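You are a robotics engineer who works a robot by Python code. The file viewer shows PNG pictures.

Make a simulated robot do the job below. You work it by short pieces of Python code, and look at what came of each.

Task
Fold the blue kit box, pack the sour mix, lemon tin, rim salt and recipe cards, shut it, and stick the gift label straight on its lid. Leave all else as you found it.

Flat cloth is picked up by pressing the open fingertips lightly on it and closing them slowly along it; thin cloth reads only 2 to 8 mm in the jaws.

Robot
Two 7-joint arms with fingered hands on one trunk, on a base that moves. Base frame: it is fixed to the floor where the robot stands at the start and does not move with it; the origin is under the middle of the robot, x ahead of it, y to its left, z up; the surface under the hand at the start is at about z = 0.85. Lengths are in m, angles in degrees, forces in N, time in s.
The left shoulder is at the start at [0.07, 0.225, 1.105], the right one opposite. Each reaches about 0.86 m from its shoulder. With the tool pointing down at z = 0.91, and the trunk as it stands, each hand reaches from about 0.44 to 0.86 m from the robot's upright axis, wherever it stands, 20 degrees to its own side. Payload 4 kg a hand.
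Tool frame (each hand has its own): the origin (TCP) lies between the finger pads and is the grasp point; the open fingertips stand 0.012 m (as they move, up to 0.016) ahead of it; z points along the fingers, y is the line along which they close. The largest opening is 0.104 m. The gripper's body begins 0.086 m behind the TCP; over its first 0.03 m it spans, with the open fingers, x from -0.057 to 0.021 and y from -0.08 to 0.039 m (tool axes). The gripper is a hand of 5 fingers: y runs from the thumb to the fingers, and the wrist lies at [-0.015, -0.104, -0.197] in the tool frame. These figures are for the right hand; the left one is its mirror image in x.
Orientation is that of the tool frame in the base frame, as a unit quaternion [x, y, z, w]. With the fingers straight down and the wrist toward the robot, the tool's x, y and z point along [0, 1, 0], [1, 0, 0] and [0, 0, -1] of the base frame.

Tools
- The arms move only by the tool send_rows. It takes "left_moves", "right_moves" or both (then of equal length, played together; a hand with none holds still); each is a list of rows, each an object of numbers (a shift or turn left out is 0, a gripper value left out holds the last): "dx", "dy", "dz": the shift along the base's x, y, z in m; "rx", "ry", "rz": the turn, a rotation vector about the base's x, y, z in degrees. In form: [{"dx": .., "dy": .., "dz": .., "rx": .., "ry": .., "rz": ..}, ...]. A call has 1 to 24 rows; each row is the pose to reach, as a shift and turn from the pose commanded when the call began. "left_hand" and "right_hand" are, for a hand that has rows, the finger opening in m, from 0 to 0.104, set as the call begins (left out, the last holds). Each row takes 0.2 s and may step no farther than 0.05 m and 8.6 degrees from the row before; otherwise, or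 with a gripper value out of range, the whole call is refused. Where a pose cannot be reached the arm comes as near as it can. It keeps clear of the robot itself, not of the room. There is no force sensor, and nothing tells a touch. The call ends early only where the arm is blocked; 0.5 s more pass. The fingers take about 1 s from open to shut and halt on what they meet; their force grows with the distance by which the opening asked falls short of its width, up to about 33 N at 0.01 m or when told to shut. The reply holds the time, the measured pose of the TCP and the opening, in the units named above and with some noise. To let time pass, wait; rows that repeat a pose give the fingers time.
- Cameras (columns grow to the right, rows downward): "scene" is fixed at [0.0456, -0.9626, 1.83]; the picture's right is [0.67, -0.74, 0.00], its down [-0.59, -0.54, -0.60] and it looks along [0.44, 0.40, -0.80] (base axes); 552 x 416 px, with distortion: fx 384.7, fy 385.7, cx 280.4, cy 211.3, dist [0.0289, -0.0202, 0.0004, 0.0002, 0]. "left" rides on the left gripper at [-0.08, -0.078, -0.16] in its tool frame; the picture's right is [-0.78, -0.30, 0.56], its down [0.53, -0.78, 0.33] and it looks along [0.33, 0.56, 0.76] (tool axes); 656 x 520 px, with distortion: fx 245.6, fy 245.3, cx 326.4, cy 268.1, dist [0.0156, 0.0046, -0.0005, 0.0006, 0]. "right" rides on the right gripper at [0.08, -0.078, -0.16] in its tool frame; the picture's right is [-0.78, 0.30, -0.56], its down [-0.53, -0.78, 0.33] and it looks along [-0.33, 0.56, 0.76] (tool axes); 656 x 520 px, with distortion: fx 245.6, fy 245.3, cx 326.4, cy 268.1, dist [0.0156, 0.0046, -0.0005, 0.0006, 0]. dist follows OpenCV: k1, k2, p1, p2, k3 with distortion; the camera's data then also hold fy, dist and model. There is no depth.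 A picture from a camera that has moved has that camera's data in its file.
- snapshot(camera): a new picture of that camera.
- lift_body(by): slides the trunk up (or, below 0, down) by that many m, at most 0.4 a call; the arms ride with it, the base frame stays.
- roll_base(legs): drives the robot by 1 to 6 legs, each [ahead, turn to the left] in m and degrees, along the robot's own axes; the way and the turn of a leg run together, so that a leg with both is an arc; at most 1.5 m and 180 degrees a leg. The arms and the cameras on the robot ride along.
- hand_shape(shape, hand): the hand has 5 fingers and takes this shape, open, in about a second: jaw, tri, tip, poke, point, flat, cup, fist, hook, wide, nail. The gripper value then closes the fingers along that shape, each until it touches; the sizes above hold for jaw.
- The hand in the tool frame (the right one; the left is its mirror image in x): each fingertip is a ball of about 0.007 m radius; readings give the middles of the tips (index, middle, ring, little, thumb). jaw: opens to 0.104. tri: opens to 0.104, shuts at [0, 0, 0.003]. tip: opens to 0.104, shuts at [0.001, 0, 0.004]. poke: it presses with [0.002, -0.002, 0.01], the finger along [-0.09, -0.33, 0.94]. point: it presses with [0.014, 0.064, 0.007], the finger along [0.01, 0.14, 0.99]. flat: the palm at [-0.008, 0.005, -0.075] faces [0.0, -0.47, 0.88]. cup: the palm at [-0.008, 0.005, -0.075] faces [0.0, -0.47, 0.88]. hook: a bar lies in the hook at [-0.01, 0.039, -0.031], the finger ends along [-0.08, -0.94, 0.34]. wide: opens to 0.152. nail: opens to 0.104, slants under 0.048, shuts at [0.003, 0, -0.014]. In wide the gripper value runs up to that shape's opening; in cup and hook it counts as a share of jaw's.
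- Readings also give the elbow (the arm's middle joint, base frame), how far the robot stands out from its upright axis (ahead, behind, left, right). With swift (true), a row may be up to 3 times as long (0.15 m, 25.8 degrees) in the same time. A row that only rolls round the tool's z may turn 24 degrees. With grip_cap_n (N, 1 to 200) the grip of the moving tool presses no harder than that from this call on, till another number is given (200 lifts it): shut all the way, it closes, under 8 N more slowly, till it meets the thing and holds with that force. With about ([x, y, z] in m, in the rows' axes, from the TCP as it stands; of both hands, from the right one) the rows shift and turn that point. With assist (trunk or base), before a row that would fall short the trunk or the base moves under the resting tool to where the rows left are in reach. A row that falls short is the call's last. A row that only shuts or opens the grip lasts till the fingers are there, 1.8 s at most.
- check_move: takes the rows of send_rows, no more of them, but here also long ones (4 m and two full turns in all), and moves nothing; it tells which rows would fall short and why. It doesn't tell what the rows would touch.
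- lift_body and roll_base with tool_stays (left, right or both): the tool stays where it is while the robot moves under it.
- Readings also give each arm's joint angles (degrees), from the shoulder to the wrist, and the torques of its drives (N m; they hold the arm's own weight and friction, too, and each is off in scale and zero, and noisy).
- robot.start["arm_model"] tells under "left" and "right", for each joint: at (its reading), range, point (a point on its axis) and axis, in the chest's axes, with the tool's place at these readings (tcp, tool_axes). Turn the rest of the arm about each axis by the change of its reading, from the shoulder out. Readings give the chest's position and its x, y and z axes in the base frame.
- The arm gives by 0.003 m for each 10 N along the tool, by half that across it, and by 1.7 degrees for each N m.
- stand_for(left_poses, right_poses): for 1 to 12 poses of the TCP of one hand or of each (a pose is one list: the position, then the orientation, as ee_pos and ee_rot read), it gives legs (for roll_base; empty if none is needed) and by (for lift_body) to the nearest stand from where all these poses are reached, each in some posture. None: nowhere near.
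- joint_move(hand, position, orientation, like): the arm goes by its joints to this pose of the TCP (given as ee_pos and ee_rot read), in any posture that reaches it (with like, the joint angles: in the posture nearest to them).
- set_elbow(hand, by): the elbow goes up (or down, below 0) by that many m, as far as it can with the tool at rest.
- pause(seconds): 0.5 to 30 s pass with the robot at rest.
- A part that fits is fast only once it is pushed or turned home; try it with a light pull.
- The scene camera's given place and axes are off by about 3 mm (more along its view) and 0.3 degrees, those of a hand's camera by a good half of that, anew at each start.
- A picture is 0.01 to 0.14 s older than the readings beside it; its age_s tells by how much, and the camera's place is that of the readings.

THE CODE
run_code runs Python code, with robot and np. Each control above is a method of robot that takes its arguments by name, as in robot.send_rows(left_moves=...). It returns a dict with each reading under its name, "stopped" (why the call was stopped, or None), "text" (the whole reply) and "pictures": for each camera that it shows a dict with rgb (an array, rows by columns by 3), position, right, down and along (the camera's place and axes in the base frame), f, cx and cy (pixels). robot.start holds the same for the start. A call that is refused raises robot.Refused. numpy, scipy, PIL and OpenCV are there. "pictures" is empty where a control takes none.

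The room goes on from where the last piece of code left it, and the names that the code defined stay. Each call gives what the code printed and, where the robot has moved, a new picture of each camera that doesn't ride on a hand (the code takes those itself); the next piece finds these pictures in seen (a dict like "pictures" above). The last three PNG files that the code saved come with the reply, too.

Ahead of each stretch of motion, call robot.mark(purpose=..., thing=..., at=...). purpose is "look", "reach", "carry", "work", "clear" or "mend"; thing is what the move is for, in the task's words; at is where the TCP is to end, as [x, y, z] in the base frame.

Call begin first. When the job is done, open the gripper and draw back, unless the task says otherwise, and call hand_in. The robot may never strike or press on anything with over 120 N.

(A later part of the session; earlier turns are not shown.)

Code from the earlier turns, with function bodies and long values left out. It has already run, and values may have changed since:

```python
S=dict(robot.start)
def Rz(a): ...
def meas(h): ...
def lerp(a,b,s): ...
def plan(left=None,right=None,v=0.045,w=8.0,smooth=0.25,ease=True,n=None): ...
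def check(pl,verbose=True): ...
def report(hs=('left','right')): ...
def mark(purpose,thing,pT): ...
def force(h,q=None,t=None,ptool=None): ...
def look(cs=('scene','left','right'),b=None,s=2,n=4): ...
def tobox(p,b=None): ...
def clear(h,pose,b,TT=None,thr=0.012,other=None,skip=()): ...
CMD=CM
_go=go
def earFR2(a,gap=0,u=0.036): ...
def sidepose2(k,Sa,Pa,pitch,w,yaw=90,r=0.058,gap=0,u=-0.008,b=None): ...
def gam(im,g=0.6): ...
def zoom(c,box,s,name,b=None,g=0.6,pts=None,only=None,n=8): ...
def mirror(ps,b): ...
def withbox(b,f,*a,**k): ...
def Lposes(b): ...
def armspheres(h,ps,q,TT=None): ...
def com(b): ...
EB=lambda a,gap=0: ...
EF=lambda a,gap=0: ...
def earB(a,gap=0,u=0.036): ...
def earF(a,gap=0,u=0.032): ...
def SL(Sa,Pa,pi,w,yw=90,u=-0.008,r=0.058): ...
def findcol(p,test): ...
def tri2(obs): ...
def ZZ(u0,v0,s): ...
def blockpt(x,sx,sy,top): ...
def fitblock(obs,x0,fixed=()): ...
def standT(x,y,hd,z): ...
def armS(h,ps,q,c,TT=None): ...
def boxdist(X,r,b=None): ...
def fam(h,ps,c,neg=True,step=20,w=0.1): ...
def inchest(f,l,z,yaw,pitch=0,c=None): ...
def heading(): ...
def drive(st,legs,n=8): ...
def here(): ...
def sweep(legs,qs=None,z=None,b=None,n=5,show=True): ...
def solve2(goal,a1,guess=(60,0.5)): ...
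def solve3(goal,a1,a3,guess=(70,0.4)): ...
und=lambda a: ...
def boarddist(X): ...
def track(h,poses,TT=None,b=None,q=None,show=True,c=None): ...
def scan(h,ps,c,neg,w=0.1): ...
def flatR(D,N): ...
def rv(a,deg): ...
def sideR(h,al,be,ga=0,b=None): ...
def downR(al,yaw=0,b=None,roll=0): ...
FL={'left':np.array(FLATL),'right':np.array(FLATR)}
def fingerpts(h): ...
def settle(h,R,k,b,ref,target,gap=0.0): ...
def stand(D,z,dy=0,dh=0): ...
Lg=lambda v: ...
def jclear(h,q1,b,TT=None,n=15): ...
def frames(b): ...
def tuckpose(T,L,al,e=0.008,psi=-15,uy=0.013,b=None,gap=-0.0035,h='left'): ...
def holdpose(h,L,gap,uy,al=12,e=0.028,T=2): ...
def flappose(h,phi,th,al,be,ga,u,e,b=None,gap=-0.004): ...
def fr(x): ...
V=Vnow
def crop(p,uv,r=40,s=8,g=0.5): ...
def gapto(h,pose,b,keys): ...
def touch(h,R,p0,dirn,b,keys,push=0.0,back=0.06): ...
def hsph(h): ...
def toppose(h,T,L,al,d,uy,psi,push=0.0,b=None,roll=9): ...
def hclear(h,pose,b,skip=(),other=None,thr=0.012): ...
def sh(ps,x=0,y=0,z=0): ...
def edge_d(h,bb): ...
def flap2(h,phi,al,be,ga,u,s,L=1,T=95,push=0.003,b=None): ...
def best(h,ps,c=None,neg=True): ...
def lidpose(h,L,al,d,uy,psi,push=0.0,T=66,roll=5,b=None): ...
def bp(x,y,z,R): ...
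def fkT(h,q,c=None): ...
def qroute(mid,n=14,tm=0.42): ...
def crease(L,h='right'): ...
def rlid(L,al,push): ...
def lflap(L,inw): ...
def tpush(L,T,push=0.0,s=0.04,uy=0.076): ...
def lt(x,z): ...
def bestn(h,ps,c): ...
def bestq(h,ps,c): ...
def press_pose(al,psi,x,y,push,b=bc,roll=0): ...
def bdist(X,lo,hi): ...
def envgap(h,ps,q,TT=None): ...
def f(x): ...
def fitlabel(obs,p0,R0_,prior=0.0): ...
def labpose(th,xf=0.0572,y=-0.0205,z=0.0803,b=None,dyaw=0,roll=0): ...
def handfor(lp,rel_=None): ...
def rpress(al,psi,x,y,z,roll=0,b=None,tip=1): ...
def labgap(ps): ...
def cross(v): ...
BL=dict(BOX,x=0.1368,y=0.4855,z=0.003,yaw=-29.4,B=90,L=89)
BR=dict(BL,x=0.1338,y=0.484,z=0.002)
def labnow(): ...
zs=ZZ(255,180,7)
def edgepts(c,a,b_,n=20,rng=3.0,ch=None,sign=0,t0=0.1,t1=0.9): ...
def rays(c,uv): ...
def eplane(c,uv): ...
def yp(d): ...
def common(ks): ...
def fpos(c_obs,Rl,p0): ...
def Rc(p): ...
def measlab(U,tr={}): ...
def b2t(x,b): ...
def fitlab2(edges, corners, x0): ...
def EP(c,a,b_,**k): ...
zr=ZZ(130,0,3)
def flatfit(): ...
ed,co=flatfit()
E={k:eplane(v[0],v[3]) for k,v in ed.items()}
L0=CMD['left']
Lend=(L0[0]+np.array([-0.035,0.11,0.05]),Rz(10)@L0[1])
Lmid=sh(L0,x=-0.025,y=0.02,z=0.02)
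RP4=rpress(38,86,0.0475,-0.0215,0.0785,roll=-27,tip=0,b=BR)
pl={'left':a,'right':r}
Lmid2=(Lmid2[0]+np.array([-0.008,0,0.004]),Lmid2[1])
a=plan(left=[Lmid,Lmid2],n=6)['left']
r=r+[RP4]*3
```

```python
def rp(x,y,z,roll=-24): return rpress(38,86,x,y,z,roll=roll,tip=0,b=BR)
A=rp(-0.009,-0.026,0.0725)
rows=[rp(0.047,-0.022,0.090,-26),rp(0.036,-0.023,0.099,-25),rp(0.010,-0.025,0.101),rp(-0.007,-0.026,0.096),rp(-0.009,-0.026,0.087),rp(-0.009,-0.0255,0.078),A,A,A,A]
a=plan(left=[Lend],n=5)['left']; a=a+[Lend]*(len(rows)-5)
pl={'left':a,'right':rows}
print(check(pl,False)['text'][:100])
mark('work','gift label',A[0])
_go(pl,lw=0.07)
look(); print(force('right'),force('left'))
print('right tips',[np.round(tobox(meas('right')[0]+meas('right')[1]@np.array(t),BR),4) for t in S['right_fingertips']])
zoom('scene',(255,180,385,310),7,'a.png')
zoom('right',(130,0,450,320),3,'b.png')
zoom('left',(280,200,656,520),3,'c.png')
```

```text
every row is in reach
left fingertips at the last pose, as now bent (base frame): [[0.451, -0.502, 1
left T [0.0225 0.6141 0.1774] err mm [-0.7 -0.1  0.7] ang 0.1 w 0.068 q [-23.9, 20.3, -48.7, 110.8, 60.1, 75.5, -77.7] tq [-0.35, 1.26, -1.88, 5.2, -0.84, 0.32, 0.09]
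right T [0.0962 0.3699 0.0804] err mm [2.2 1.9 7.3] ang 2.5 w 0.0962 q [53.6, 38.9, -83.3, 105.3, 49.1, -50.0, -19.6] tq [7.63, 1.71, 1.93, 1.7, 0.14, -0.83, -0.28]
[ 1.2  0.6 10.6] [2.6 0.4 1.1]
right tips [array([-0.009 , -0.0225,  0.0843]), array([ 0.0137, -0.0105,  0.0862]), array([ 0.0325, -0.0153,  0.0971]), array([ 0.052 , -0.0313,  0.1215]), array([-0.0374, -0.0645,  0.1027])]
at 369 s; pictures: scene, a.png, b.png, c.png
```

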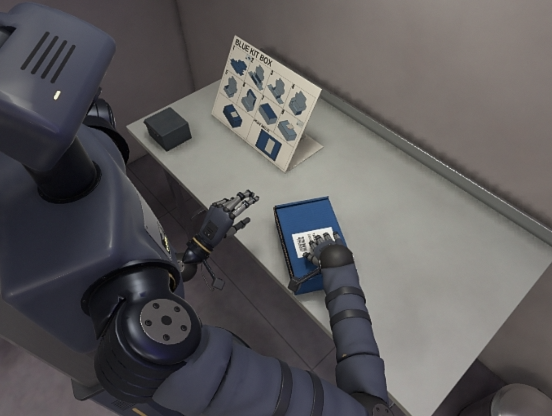

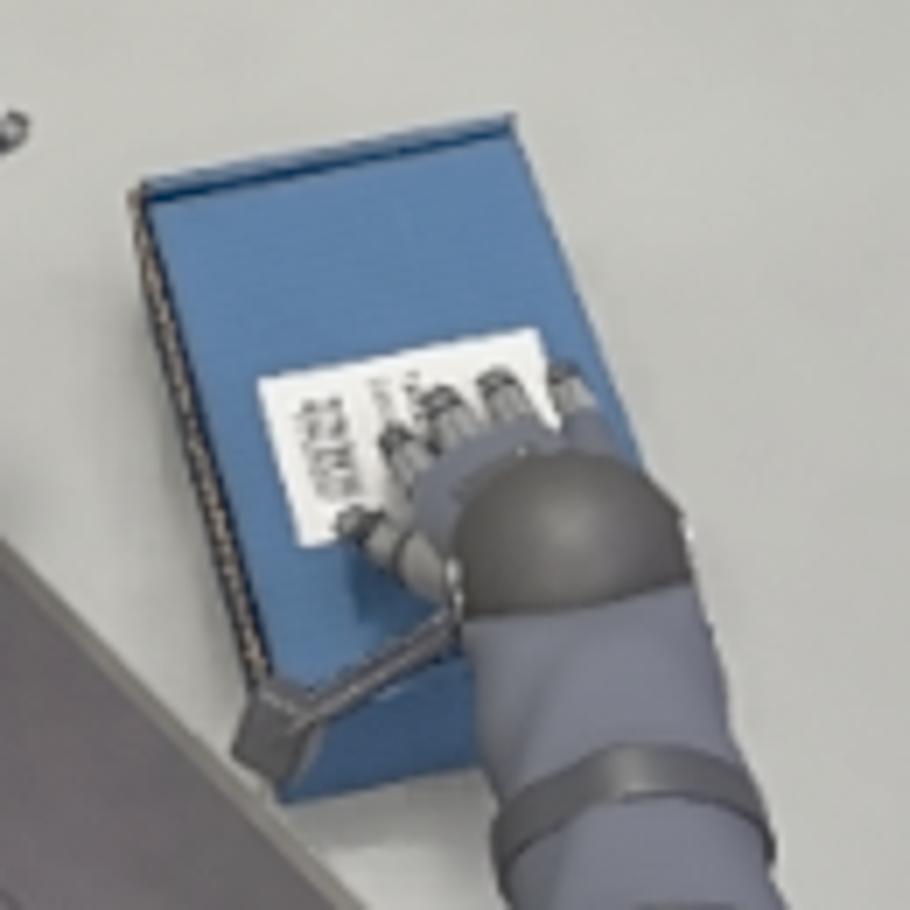

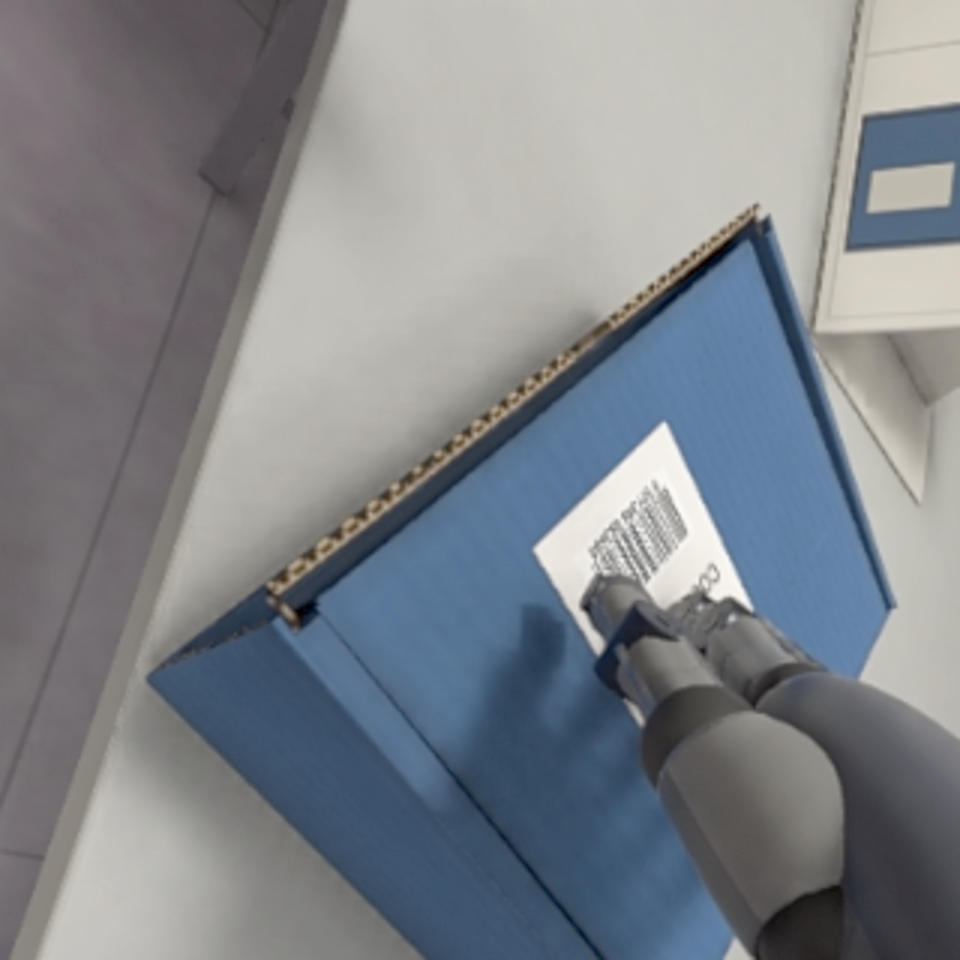

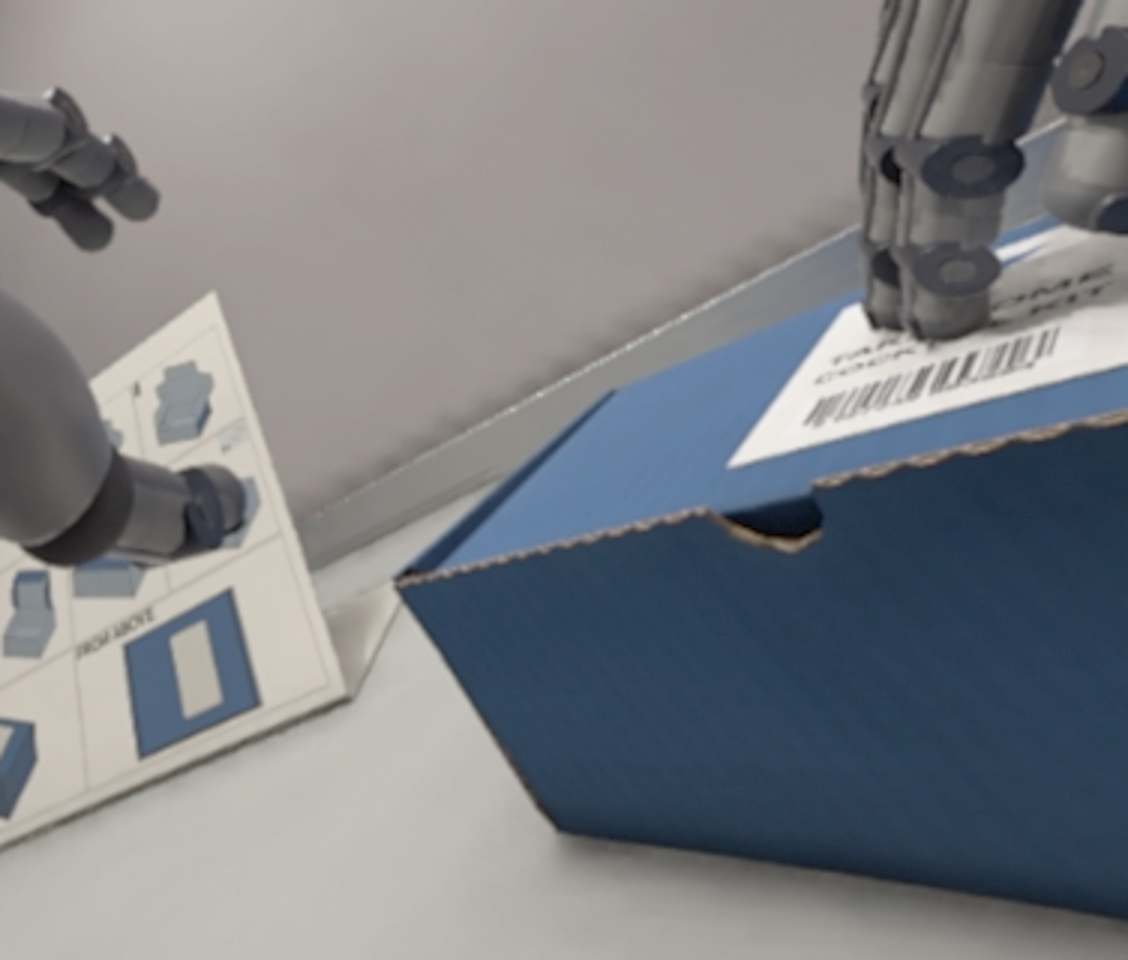

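```python
B_=rp(-0.044,-0.026,0.0705,-23)
rows=[rp(-0.009,-0.025,0.084),rp(-0.013,-0.025,0.096),rp(-0.030,-0.026,0.099,-23),rp(-0.043,-0.026,0.094,-23),rp(-0.044,-0.026,0.084,-23),rp(-0.044,-0.026,0.075,-23),B_]
pl={'right':rows}
print(check(pl,False)['text'][:100], hclear('right',B_,BR,thr=0.02,skip=('L',)))
mark('work','gift label',B_[0])
_go(pl)
print(force('right'))
robot.pause(seconds=4)
look(); print(force('right'),force('left'))
print('right tips',[np.round(tobox(meas('right')[0]+meas('right')[1]@np.array(t),BR),4) for t in S['right_fingertips']])
zoom('scene',(255,180,385,310),7,'a.png')
zoom('right',(130,0,450,320),3,'b.png')
zoom('left',(280,200,656,520),3,'c.png')
```

```text
every row is in reach
right fingertips at the last pose, as now bent (base frame): [[0.491, -0.629,  {'F': ('thumb', 8), 'T': ('thumb', 0)}
right T [0.0623 0.3871 0.0768] err mm [-0.1  1.7  6.2] ang 2.1 w 0.0962 q [51.6, 39.7, -84.6, 110.9, 43.6, -52.3, -13.3] tq [7.63, 1.47, 2.71, 1.69, 0.16, -0.4, -0.24]
[-0.2 -0.2 10.1]
[-0.2 -0.2 10.1] [ 1.6 -0.3  0.7]
right tips [array([-0.0459, -0.0218,  0.0823]), array([-0.0245, -0.009 ,  0.0831]), array([-0.0045, -0.0168,  0.0926]), array([ 0.0152, -0.0329,  0.1169]), array([-0.0747, -0.0654,  0.0994])]
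at 375 s; pictures: scene, a.png, b.png, c.png
```

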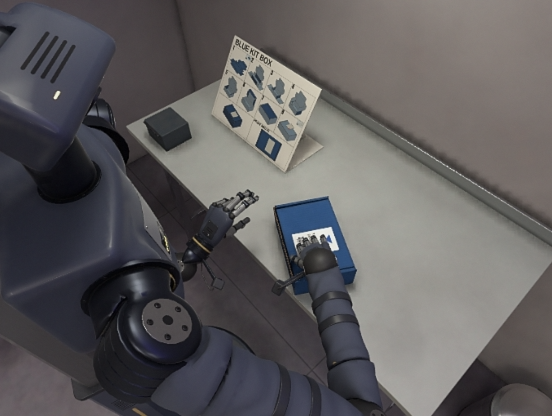

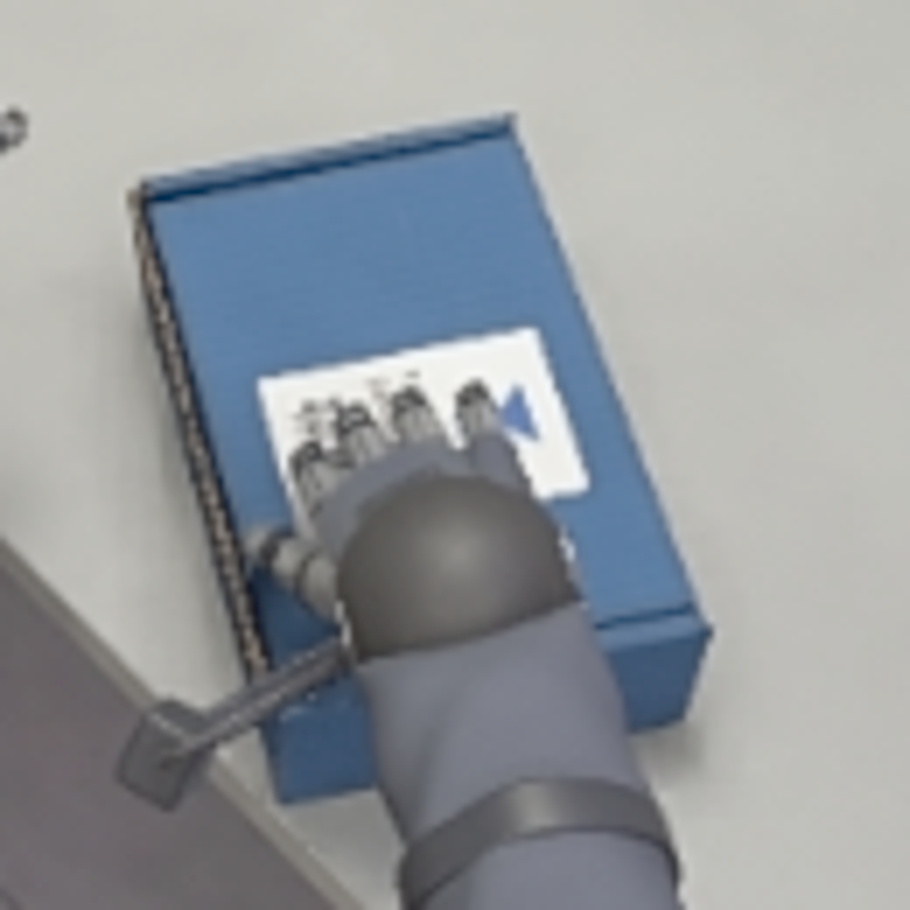

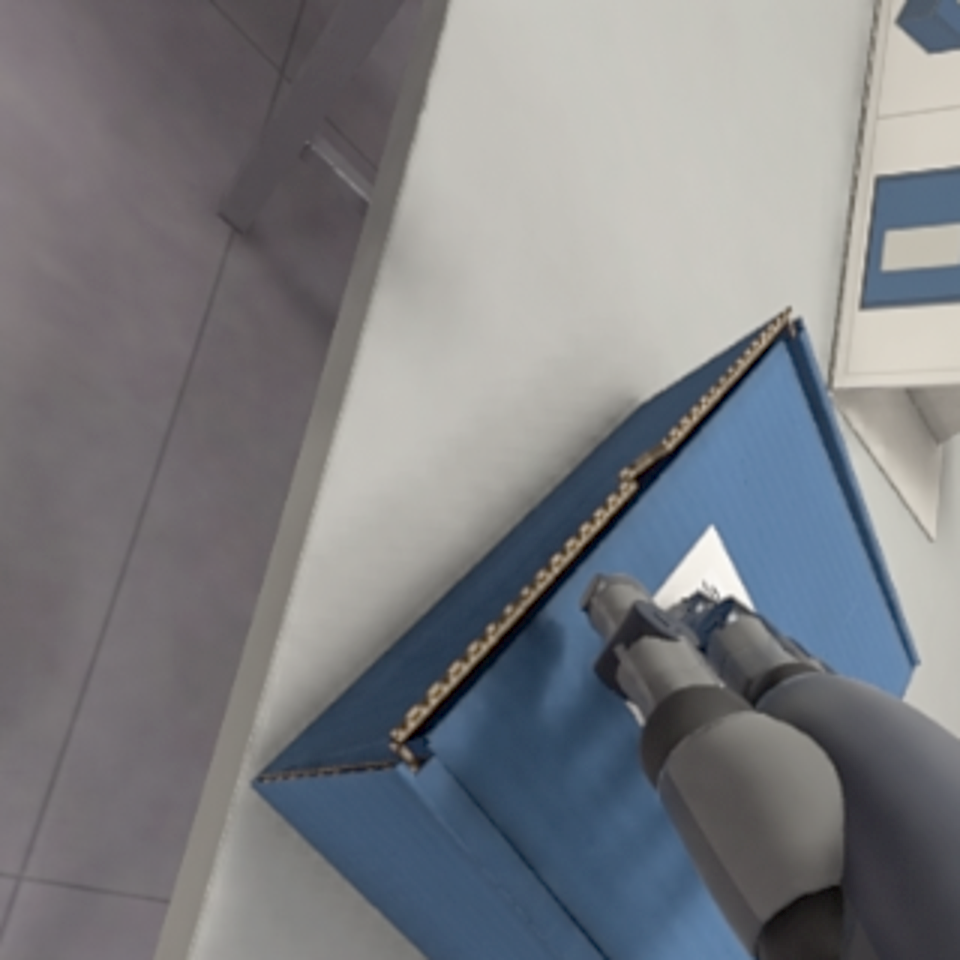

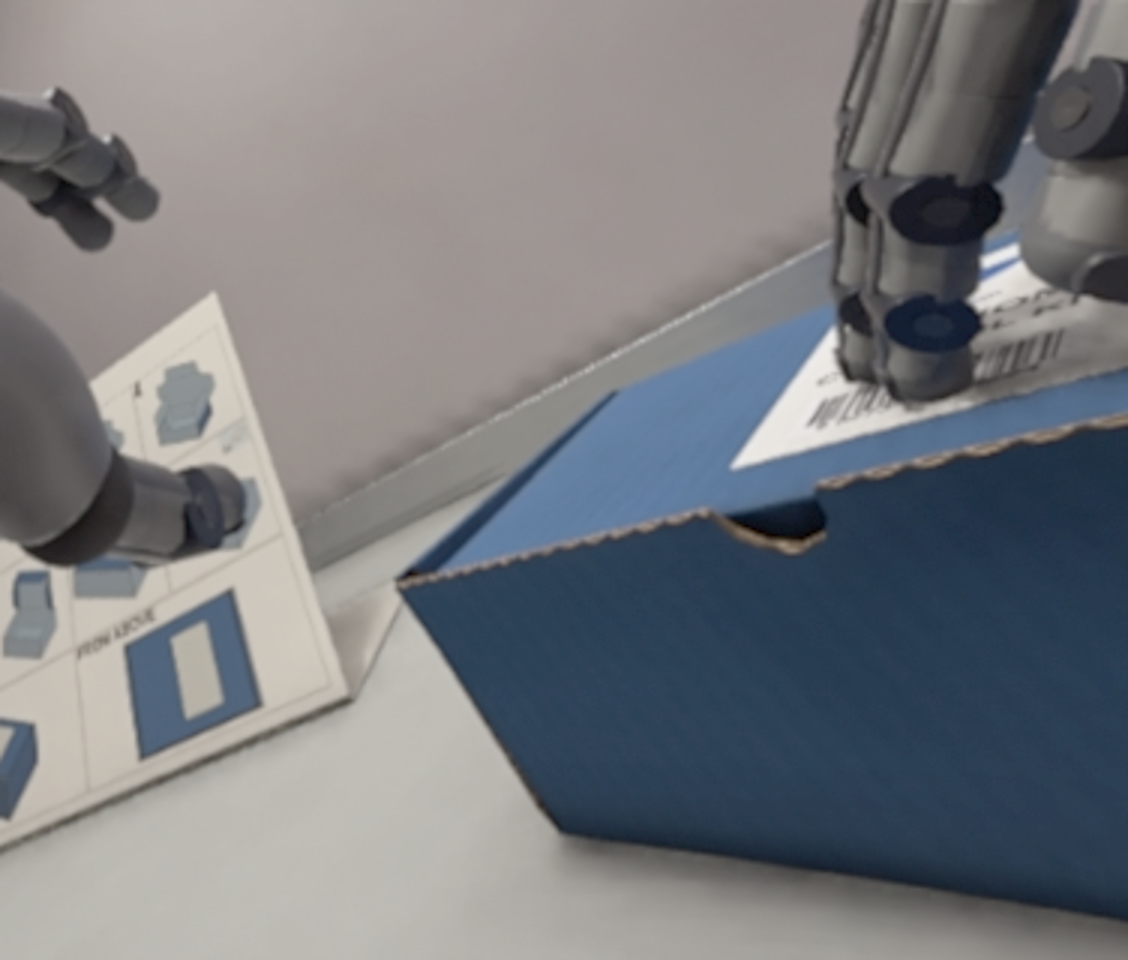

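```python
Vold=dict(V)
rows=[rp(-0.044,-0.026,0.0765,-23),rp(-0.039,-0.026,0.0780,-23),rp(-0.033,-0.026,0.0783,-23),rp(-0.028,-0.026,0.0785,-23)]
mark('work','gift label',rows[-1][0])
_go({'right':rows})
look(); print(force('right'))
print('right tips',[np.round(tobox(meas('right')[0]+meas('right')[1]@np.array(t),BR),4) for t in S['right_fingertips']])
def cmpedge(c,a,b_):
    global V
    keep=V[c]; out=[]
    for src in (Vold[c],keep):
        V[c]=src; e=EP(c,a,b_,rng=4); out.append(e.mean(0))
    V[c]=keep; return np.round(out[1]-out[0],2)
print('label far',cmpedge('scene',zs(537,327),zs(560,410)),'label near',cmpedge('scene',zs(258,380),zs(280,460)),'label left',cmpedge('scene',zs(258,380),zs(537,327)),'box back',cmpedge('scene',zs(517,135),zs(590,320)))
zoom('scene',(255,180,385,310),7,'a.png')
zoom('left',(280,200,656,520),3,'c.png')
```

```text
right T [0.0743 0.3819 0.0819] err mm [-2.1  4.3  3.3] ang 1.8 w 0.0962 q [53.3, 39.1, -84.2, 109.0, 46.9, -52.7, -15.8] tq [11.1, 2.43, 4.79, 0.74, -0.68, -0.48, -0.01]
[-2.5  2.8  6.4]
right tips [array([-0.033 , -0.0246,  0.0841]), array([-0.0168, -0.0108,  0.0834]), array([ 0.0077, -0.0153,  0.0969]), array([ 0.0276, -0.031 ,  0.1212]), array([-0.0621, -0.0645,  0.1044])]
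label far [ 0. -0.] label near [ 0.03 -0.01] label left [ 0. -0.] box back [ 0.02 -0.01]
at 377 s; pictures: scene, right.png, a.png, c.png
```

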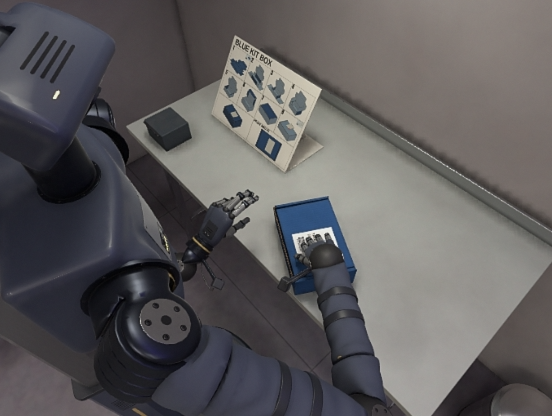

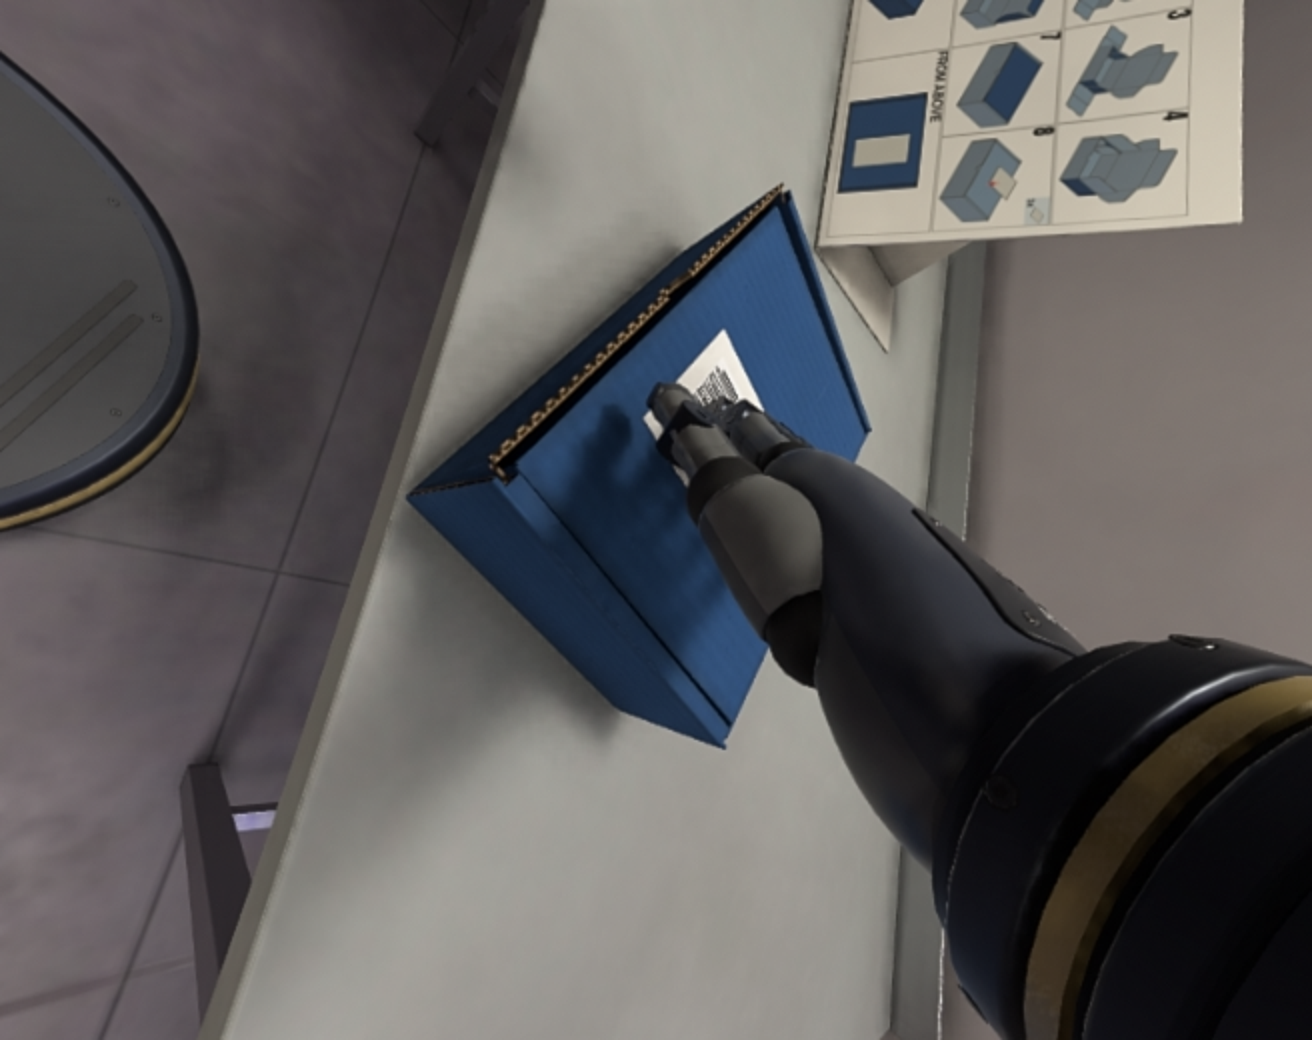

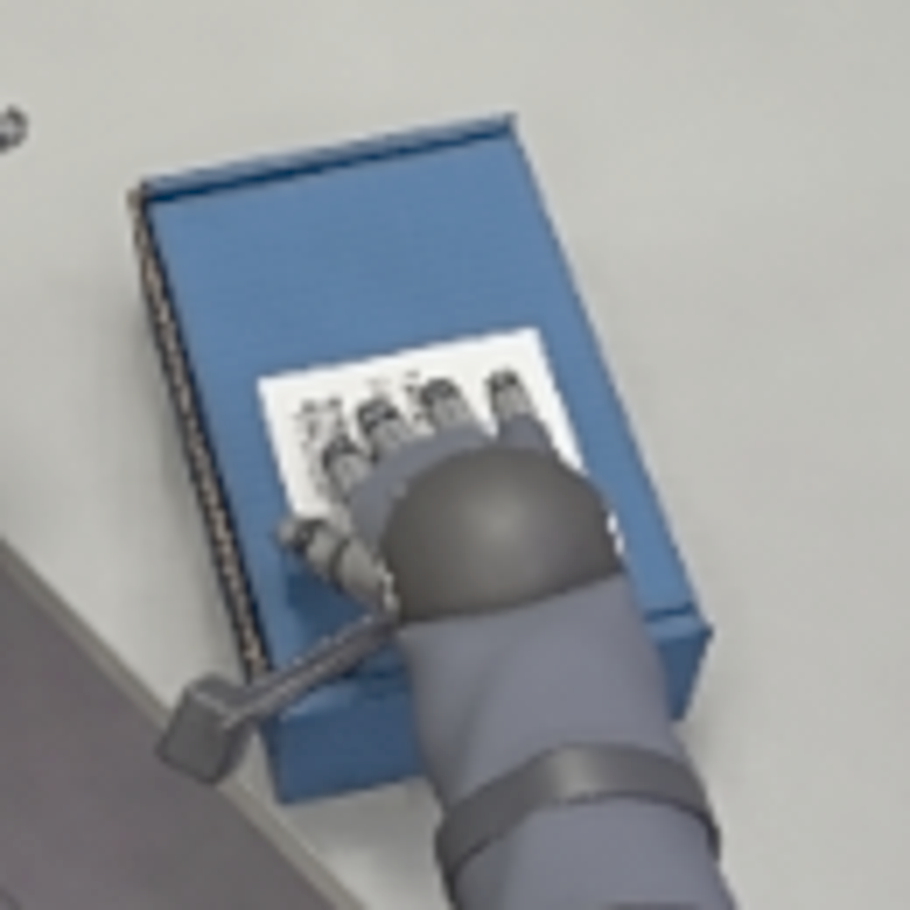

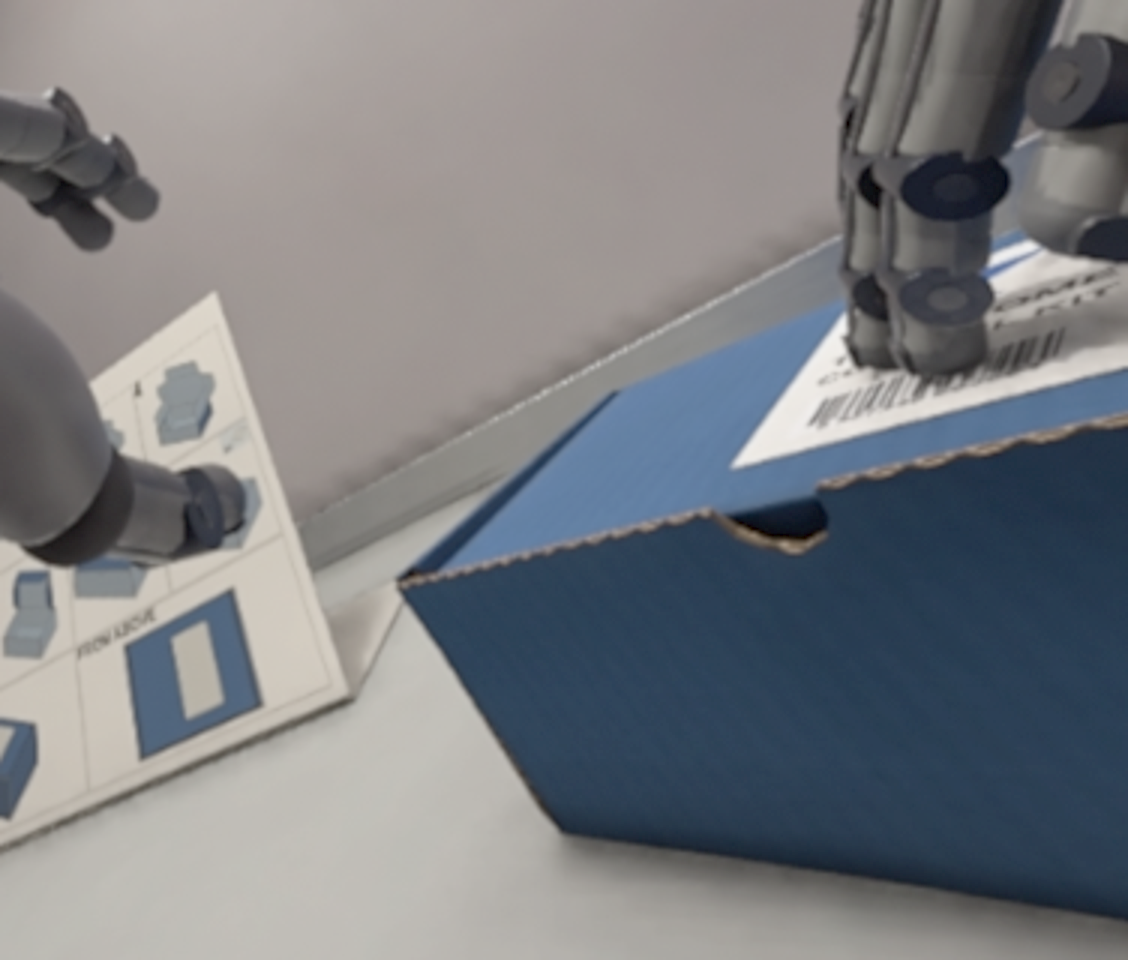

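```python
st=[rp(-0.018,-0.026,0.0800,-24),rp(-0.003,-0.026,0.0810,-24),rp(0.013,-0.026,0.0820,-24),rp(0.028,-0.026,0.0830,-24),rp(0.038,-0.026,0.0850,-24)]
E1=rp(0.042,-0.030,0.105,-24); E2=rp(0.035,-0.075,0.150,-20); E3=rp(0.0,-0.215,0.200,-14)
keep=CMD['right']; CMD['right']=st[-1]
out=plan(right=[E1,E2,E3],v=0.04,w=6)['right']; CMD['right']=keep
print(len(out),[round(float(np.linalg.norm(a[0]-b[0])),3) for a,b in zip([st[-1]]+out,out)])
print(check({'right':st+out},False)['text'])
print([hclear('right',P_,BR,thr=0.02) for P_ in out])
```

```text
8 [0.018, 0.036, 0.036, 0.036, 0.036, 0.036, 0.027, 0.013]
every row is in reach
right fingertips at the last pose, as now bent (base frame): [[0.418, -0.811, 1.05], [0.439, -0.81, 1.047], [0.456, -0.831, 1.058], [0.463, -0.857, 1.079], [0.372, -0.823, 1.074]]
[{'L': ('idx', 13)}, {}, {}, {}, {}, {}, {}, {}]
at 377 s; pictures: scene
```

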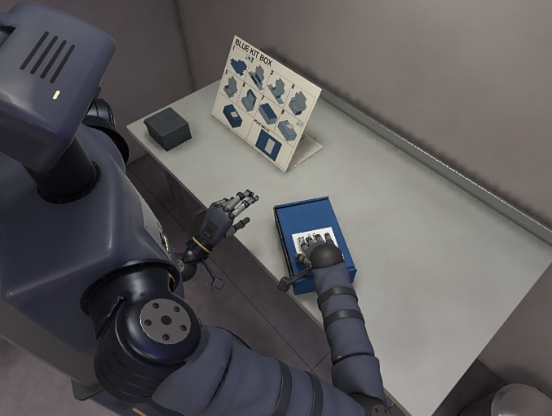

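```python
mark('work','gift label',st[-1][0])
_go({'right':st})
mark('clear','blue kit box',E3[0])
_go({'right':out})
look(); report()
print('label far',cmpedge('scene',zs(537,327),zs(560,410)),'label near',cmpedge('scene',zs(258,380),zs(280,460)),'label left',cmpedge('scene',zs(258,380),zs(537,327)),'box back',cmpedge('scene',zs(517,135),zs(590,320)))
zoom('scene',(255,180,385,310),7,'a.png')
zoom('right',(160,0,500,300),3,'b.png')
zoom('left',(280,200,656,520),3,'c.png')
```

```text
right T [0.1331 0.3445 0.0865] err mm [-1.8 -0.4  0.9] ang 0.6 w 0.0962 q [58.8, 37.2, -84.4, 97.5, 57.2, -49.6, -26.8] tq [13.2, 1.57, 6.31, 2.3, -0.16, 0.27, 0.0]
right T [-0.0007  0.2012  0.1967] err mm [ 0.9 -0.5  0.6] ang 0.2 w 0.0 q [61.8, 73.7, -75.3, 120.6, 84.1, -55.8, -38.8] tq [9.42, 3.76, 6.76, 1.54, 0.16, 0.5, 0.0]
left T [0.0217 0.6149 0.1774] err mm [-1.5  0.7  0.7] ang 0.1 w 0.068 q [-24.0, 20.4, -48.7, 111.0, 60.1, 75.5, -77.8] tq [-0.94, 0.56, -1.36, 5.38, -0.83, 0.29, -0.06]
right T [-0.0007  0.2012  0.1967] err mm [ 0.9 -0.5  0.6] ang 0.2 w 0.0 q [61.8, 73.7, -75.3, 120.6, 84.1, -55.8, -38.8] tq [9.42, 3.76, 6.76, 1.54, 0.16, 0.5, 0.0]
label far [ 0.23 -0.06] label near [ 0.64 -0.18] label left [-0.21 -1.09] box back [ 0.02 -0.01]
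at 380 s; pictures: scene, a.png, b.png, c.png
```

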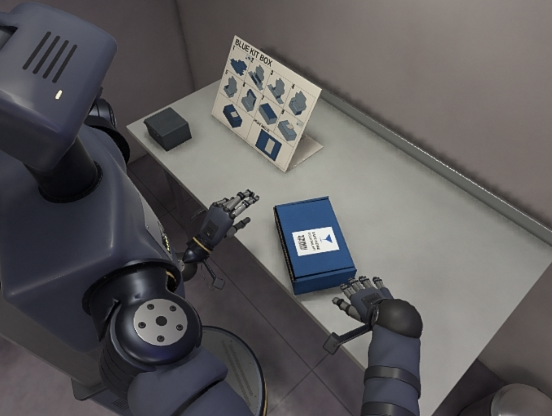

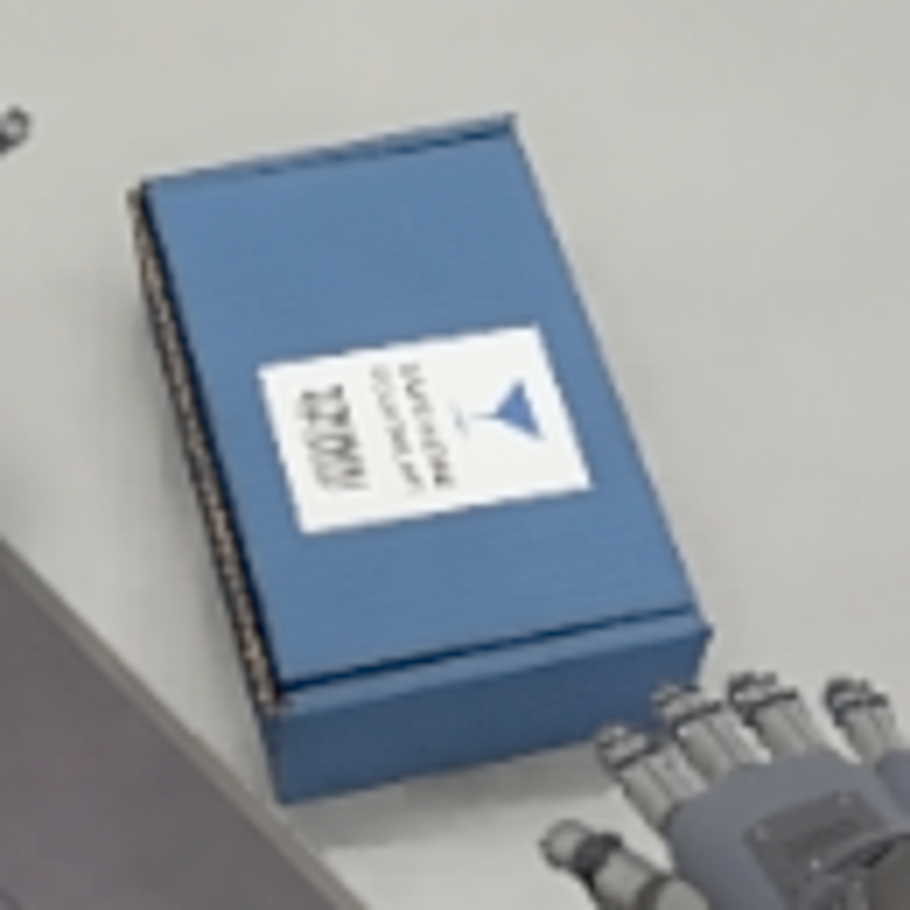

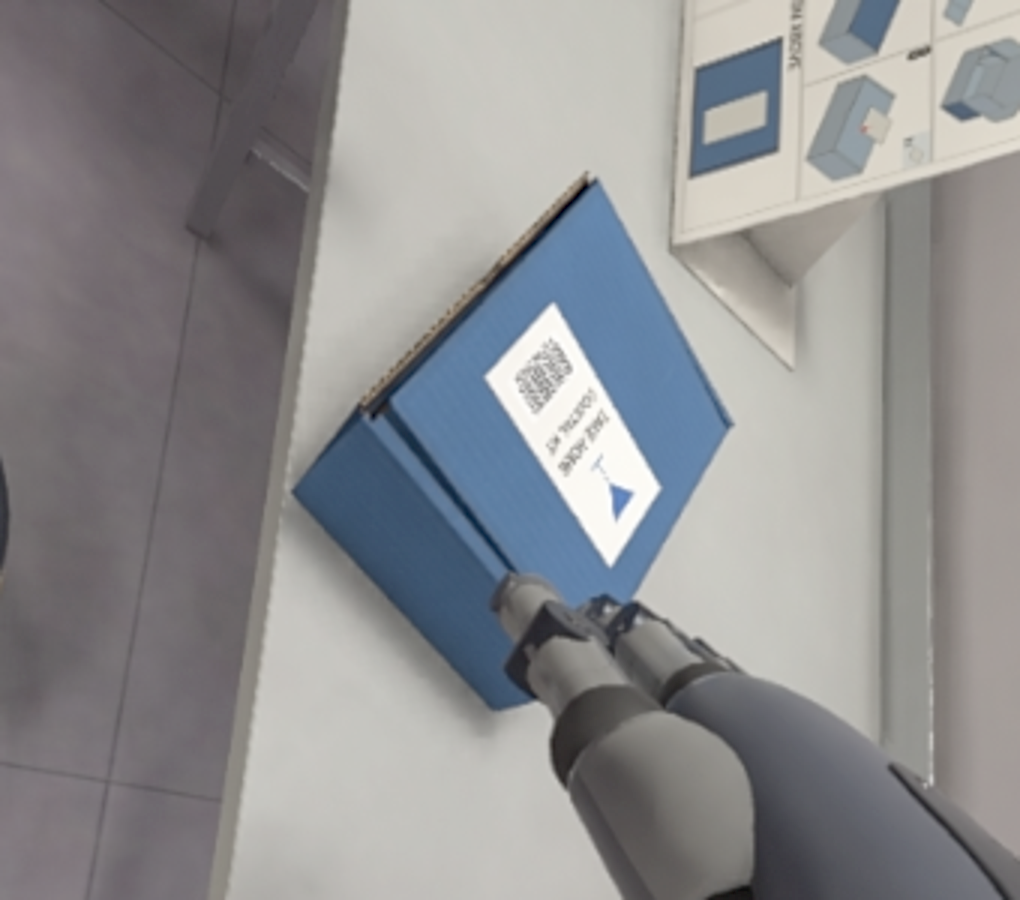

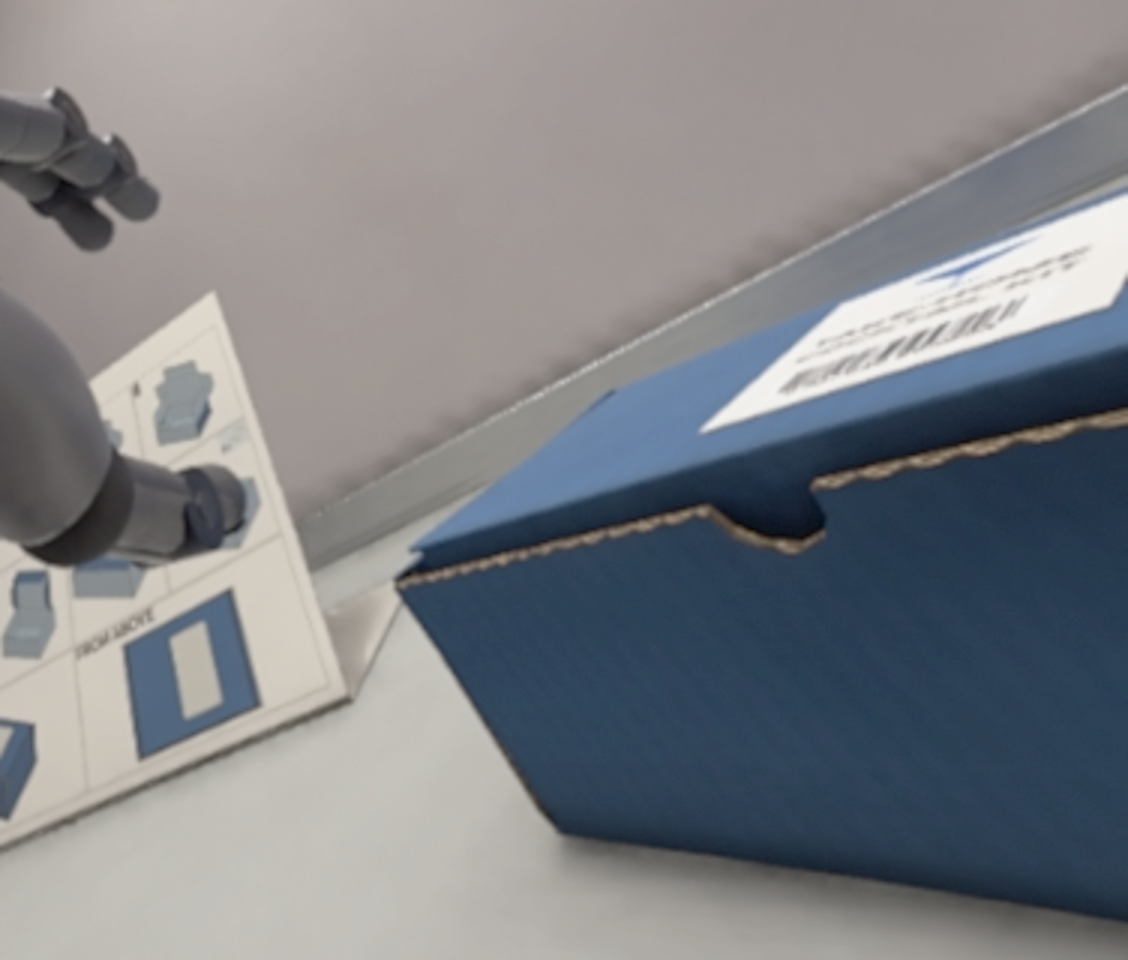

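```python
zl=ZZ(280,200,3); zr=ZZ(160,0,3)
def lidfit():
    ed={'s_r':('scene',0,3,EP('scene',zs(303,533),zs(592,488))),'s_l':('scene',1,2,EP('scene',zs(260,368),zs(537,326))),'s_n':('scene',0,1,EP('scene',zs(303,533),zs(260,368))),'s_f':('scene',2,3,EP('scene',zs(537,326),zs(592,488))),
    'r_r':('right',0,3,EP('right',zr(485,377),zr(610,567))),'r_l':('right',1,2,EP('right',zr(555,303),zr(662,488))),
    'r_n':('right',0,1,EP('right',zr(485,377),zr(555,303))),'r_f':('right',2,3,EP('right',zr(662,488),zr(610,567))),
    'l_n':('left',0,1,EP('left',zl(1108,307),zl(700,433))),'l_l':('left',1,2,EP('left',zl(700,433),zl(840,304)))}
    co=[('scene',0,zs(303,533),0.5),('scene',2,zs(537,326),0.5),('right',0,zr(485,377),0.5),('right',1,zr(555,303),0.5),('right',2,zr(662,488),0.5),('right',3,zr(610,567),0.5)]
    pb,Rb_=fitlab2(ed,co,[0,-20,82,0,0,0])
    print({k:np.round(v[3].mean(0),2) for k,v in ed.items() if k in('l_n','s_l','r_n')})
    return ed
ed=lidfit()
for k in ('s_n','s_f','r_n','r_f'): print(k,yp(np.cross(eplane(ed[k][0],ed[k][3])[0],[0,0,1])))
robot.pause(seconds=10)
look()
ed=lidfit()
zoom('left',(380,250,656,440),4,'c.png',b=BL,only=('L','F'))
zoom('right',(250,40,420,210),6,'b.png')
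zoom('left',(380,250,656,440),4,'a.png')
```

```text
[ -1.82 -21.47  84.83  -0.79   2.5    0.29] rms 0.11 [ 0.1 -0.  -0.4  0.2  0.3  0.  -0.1 -0.  -0.2 -0.1  0.2 -0.1]
[array([-58.5, -58.2,  87.1]), array([-57.5,  16.8,  87.5]), array([54.9, 15.3, 82.6]), array([ 53.8, -59.7,  82.2])]
{'s_l': array([311.42, 229.02]), 'r_n': array([332.61, 112.62]), 'l_n': array([580.7 , 322.39])}
s_n (60.12, -0.0)
s_f (59.8, -0.0)
r_n (59.96, -0.0)
r_f (59.77, 0.0)
[ -1.74 -21.65  84.92  -0.84   2.44   0.27] rms 0.11 [ 0.1  0.  -0.3  0.2  0.3 -0.2  0.  -0.2 -0.1 -0.2  0.2 -0.3]
[array([-58.5, -58.3,  87.1]), array([-57.4,  16.7,  87.5]), array([55. , 15. , 82.7]), array([ 53.9, -60. ,  82.4])]
{'s_l': array([311.42, 229.02]), 'r_n': array([332.49, 112.51]), 'l_n': array([580.66, 322.26])}
at 390 s; pictures: scene, c.png, b.png, a.png
```

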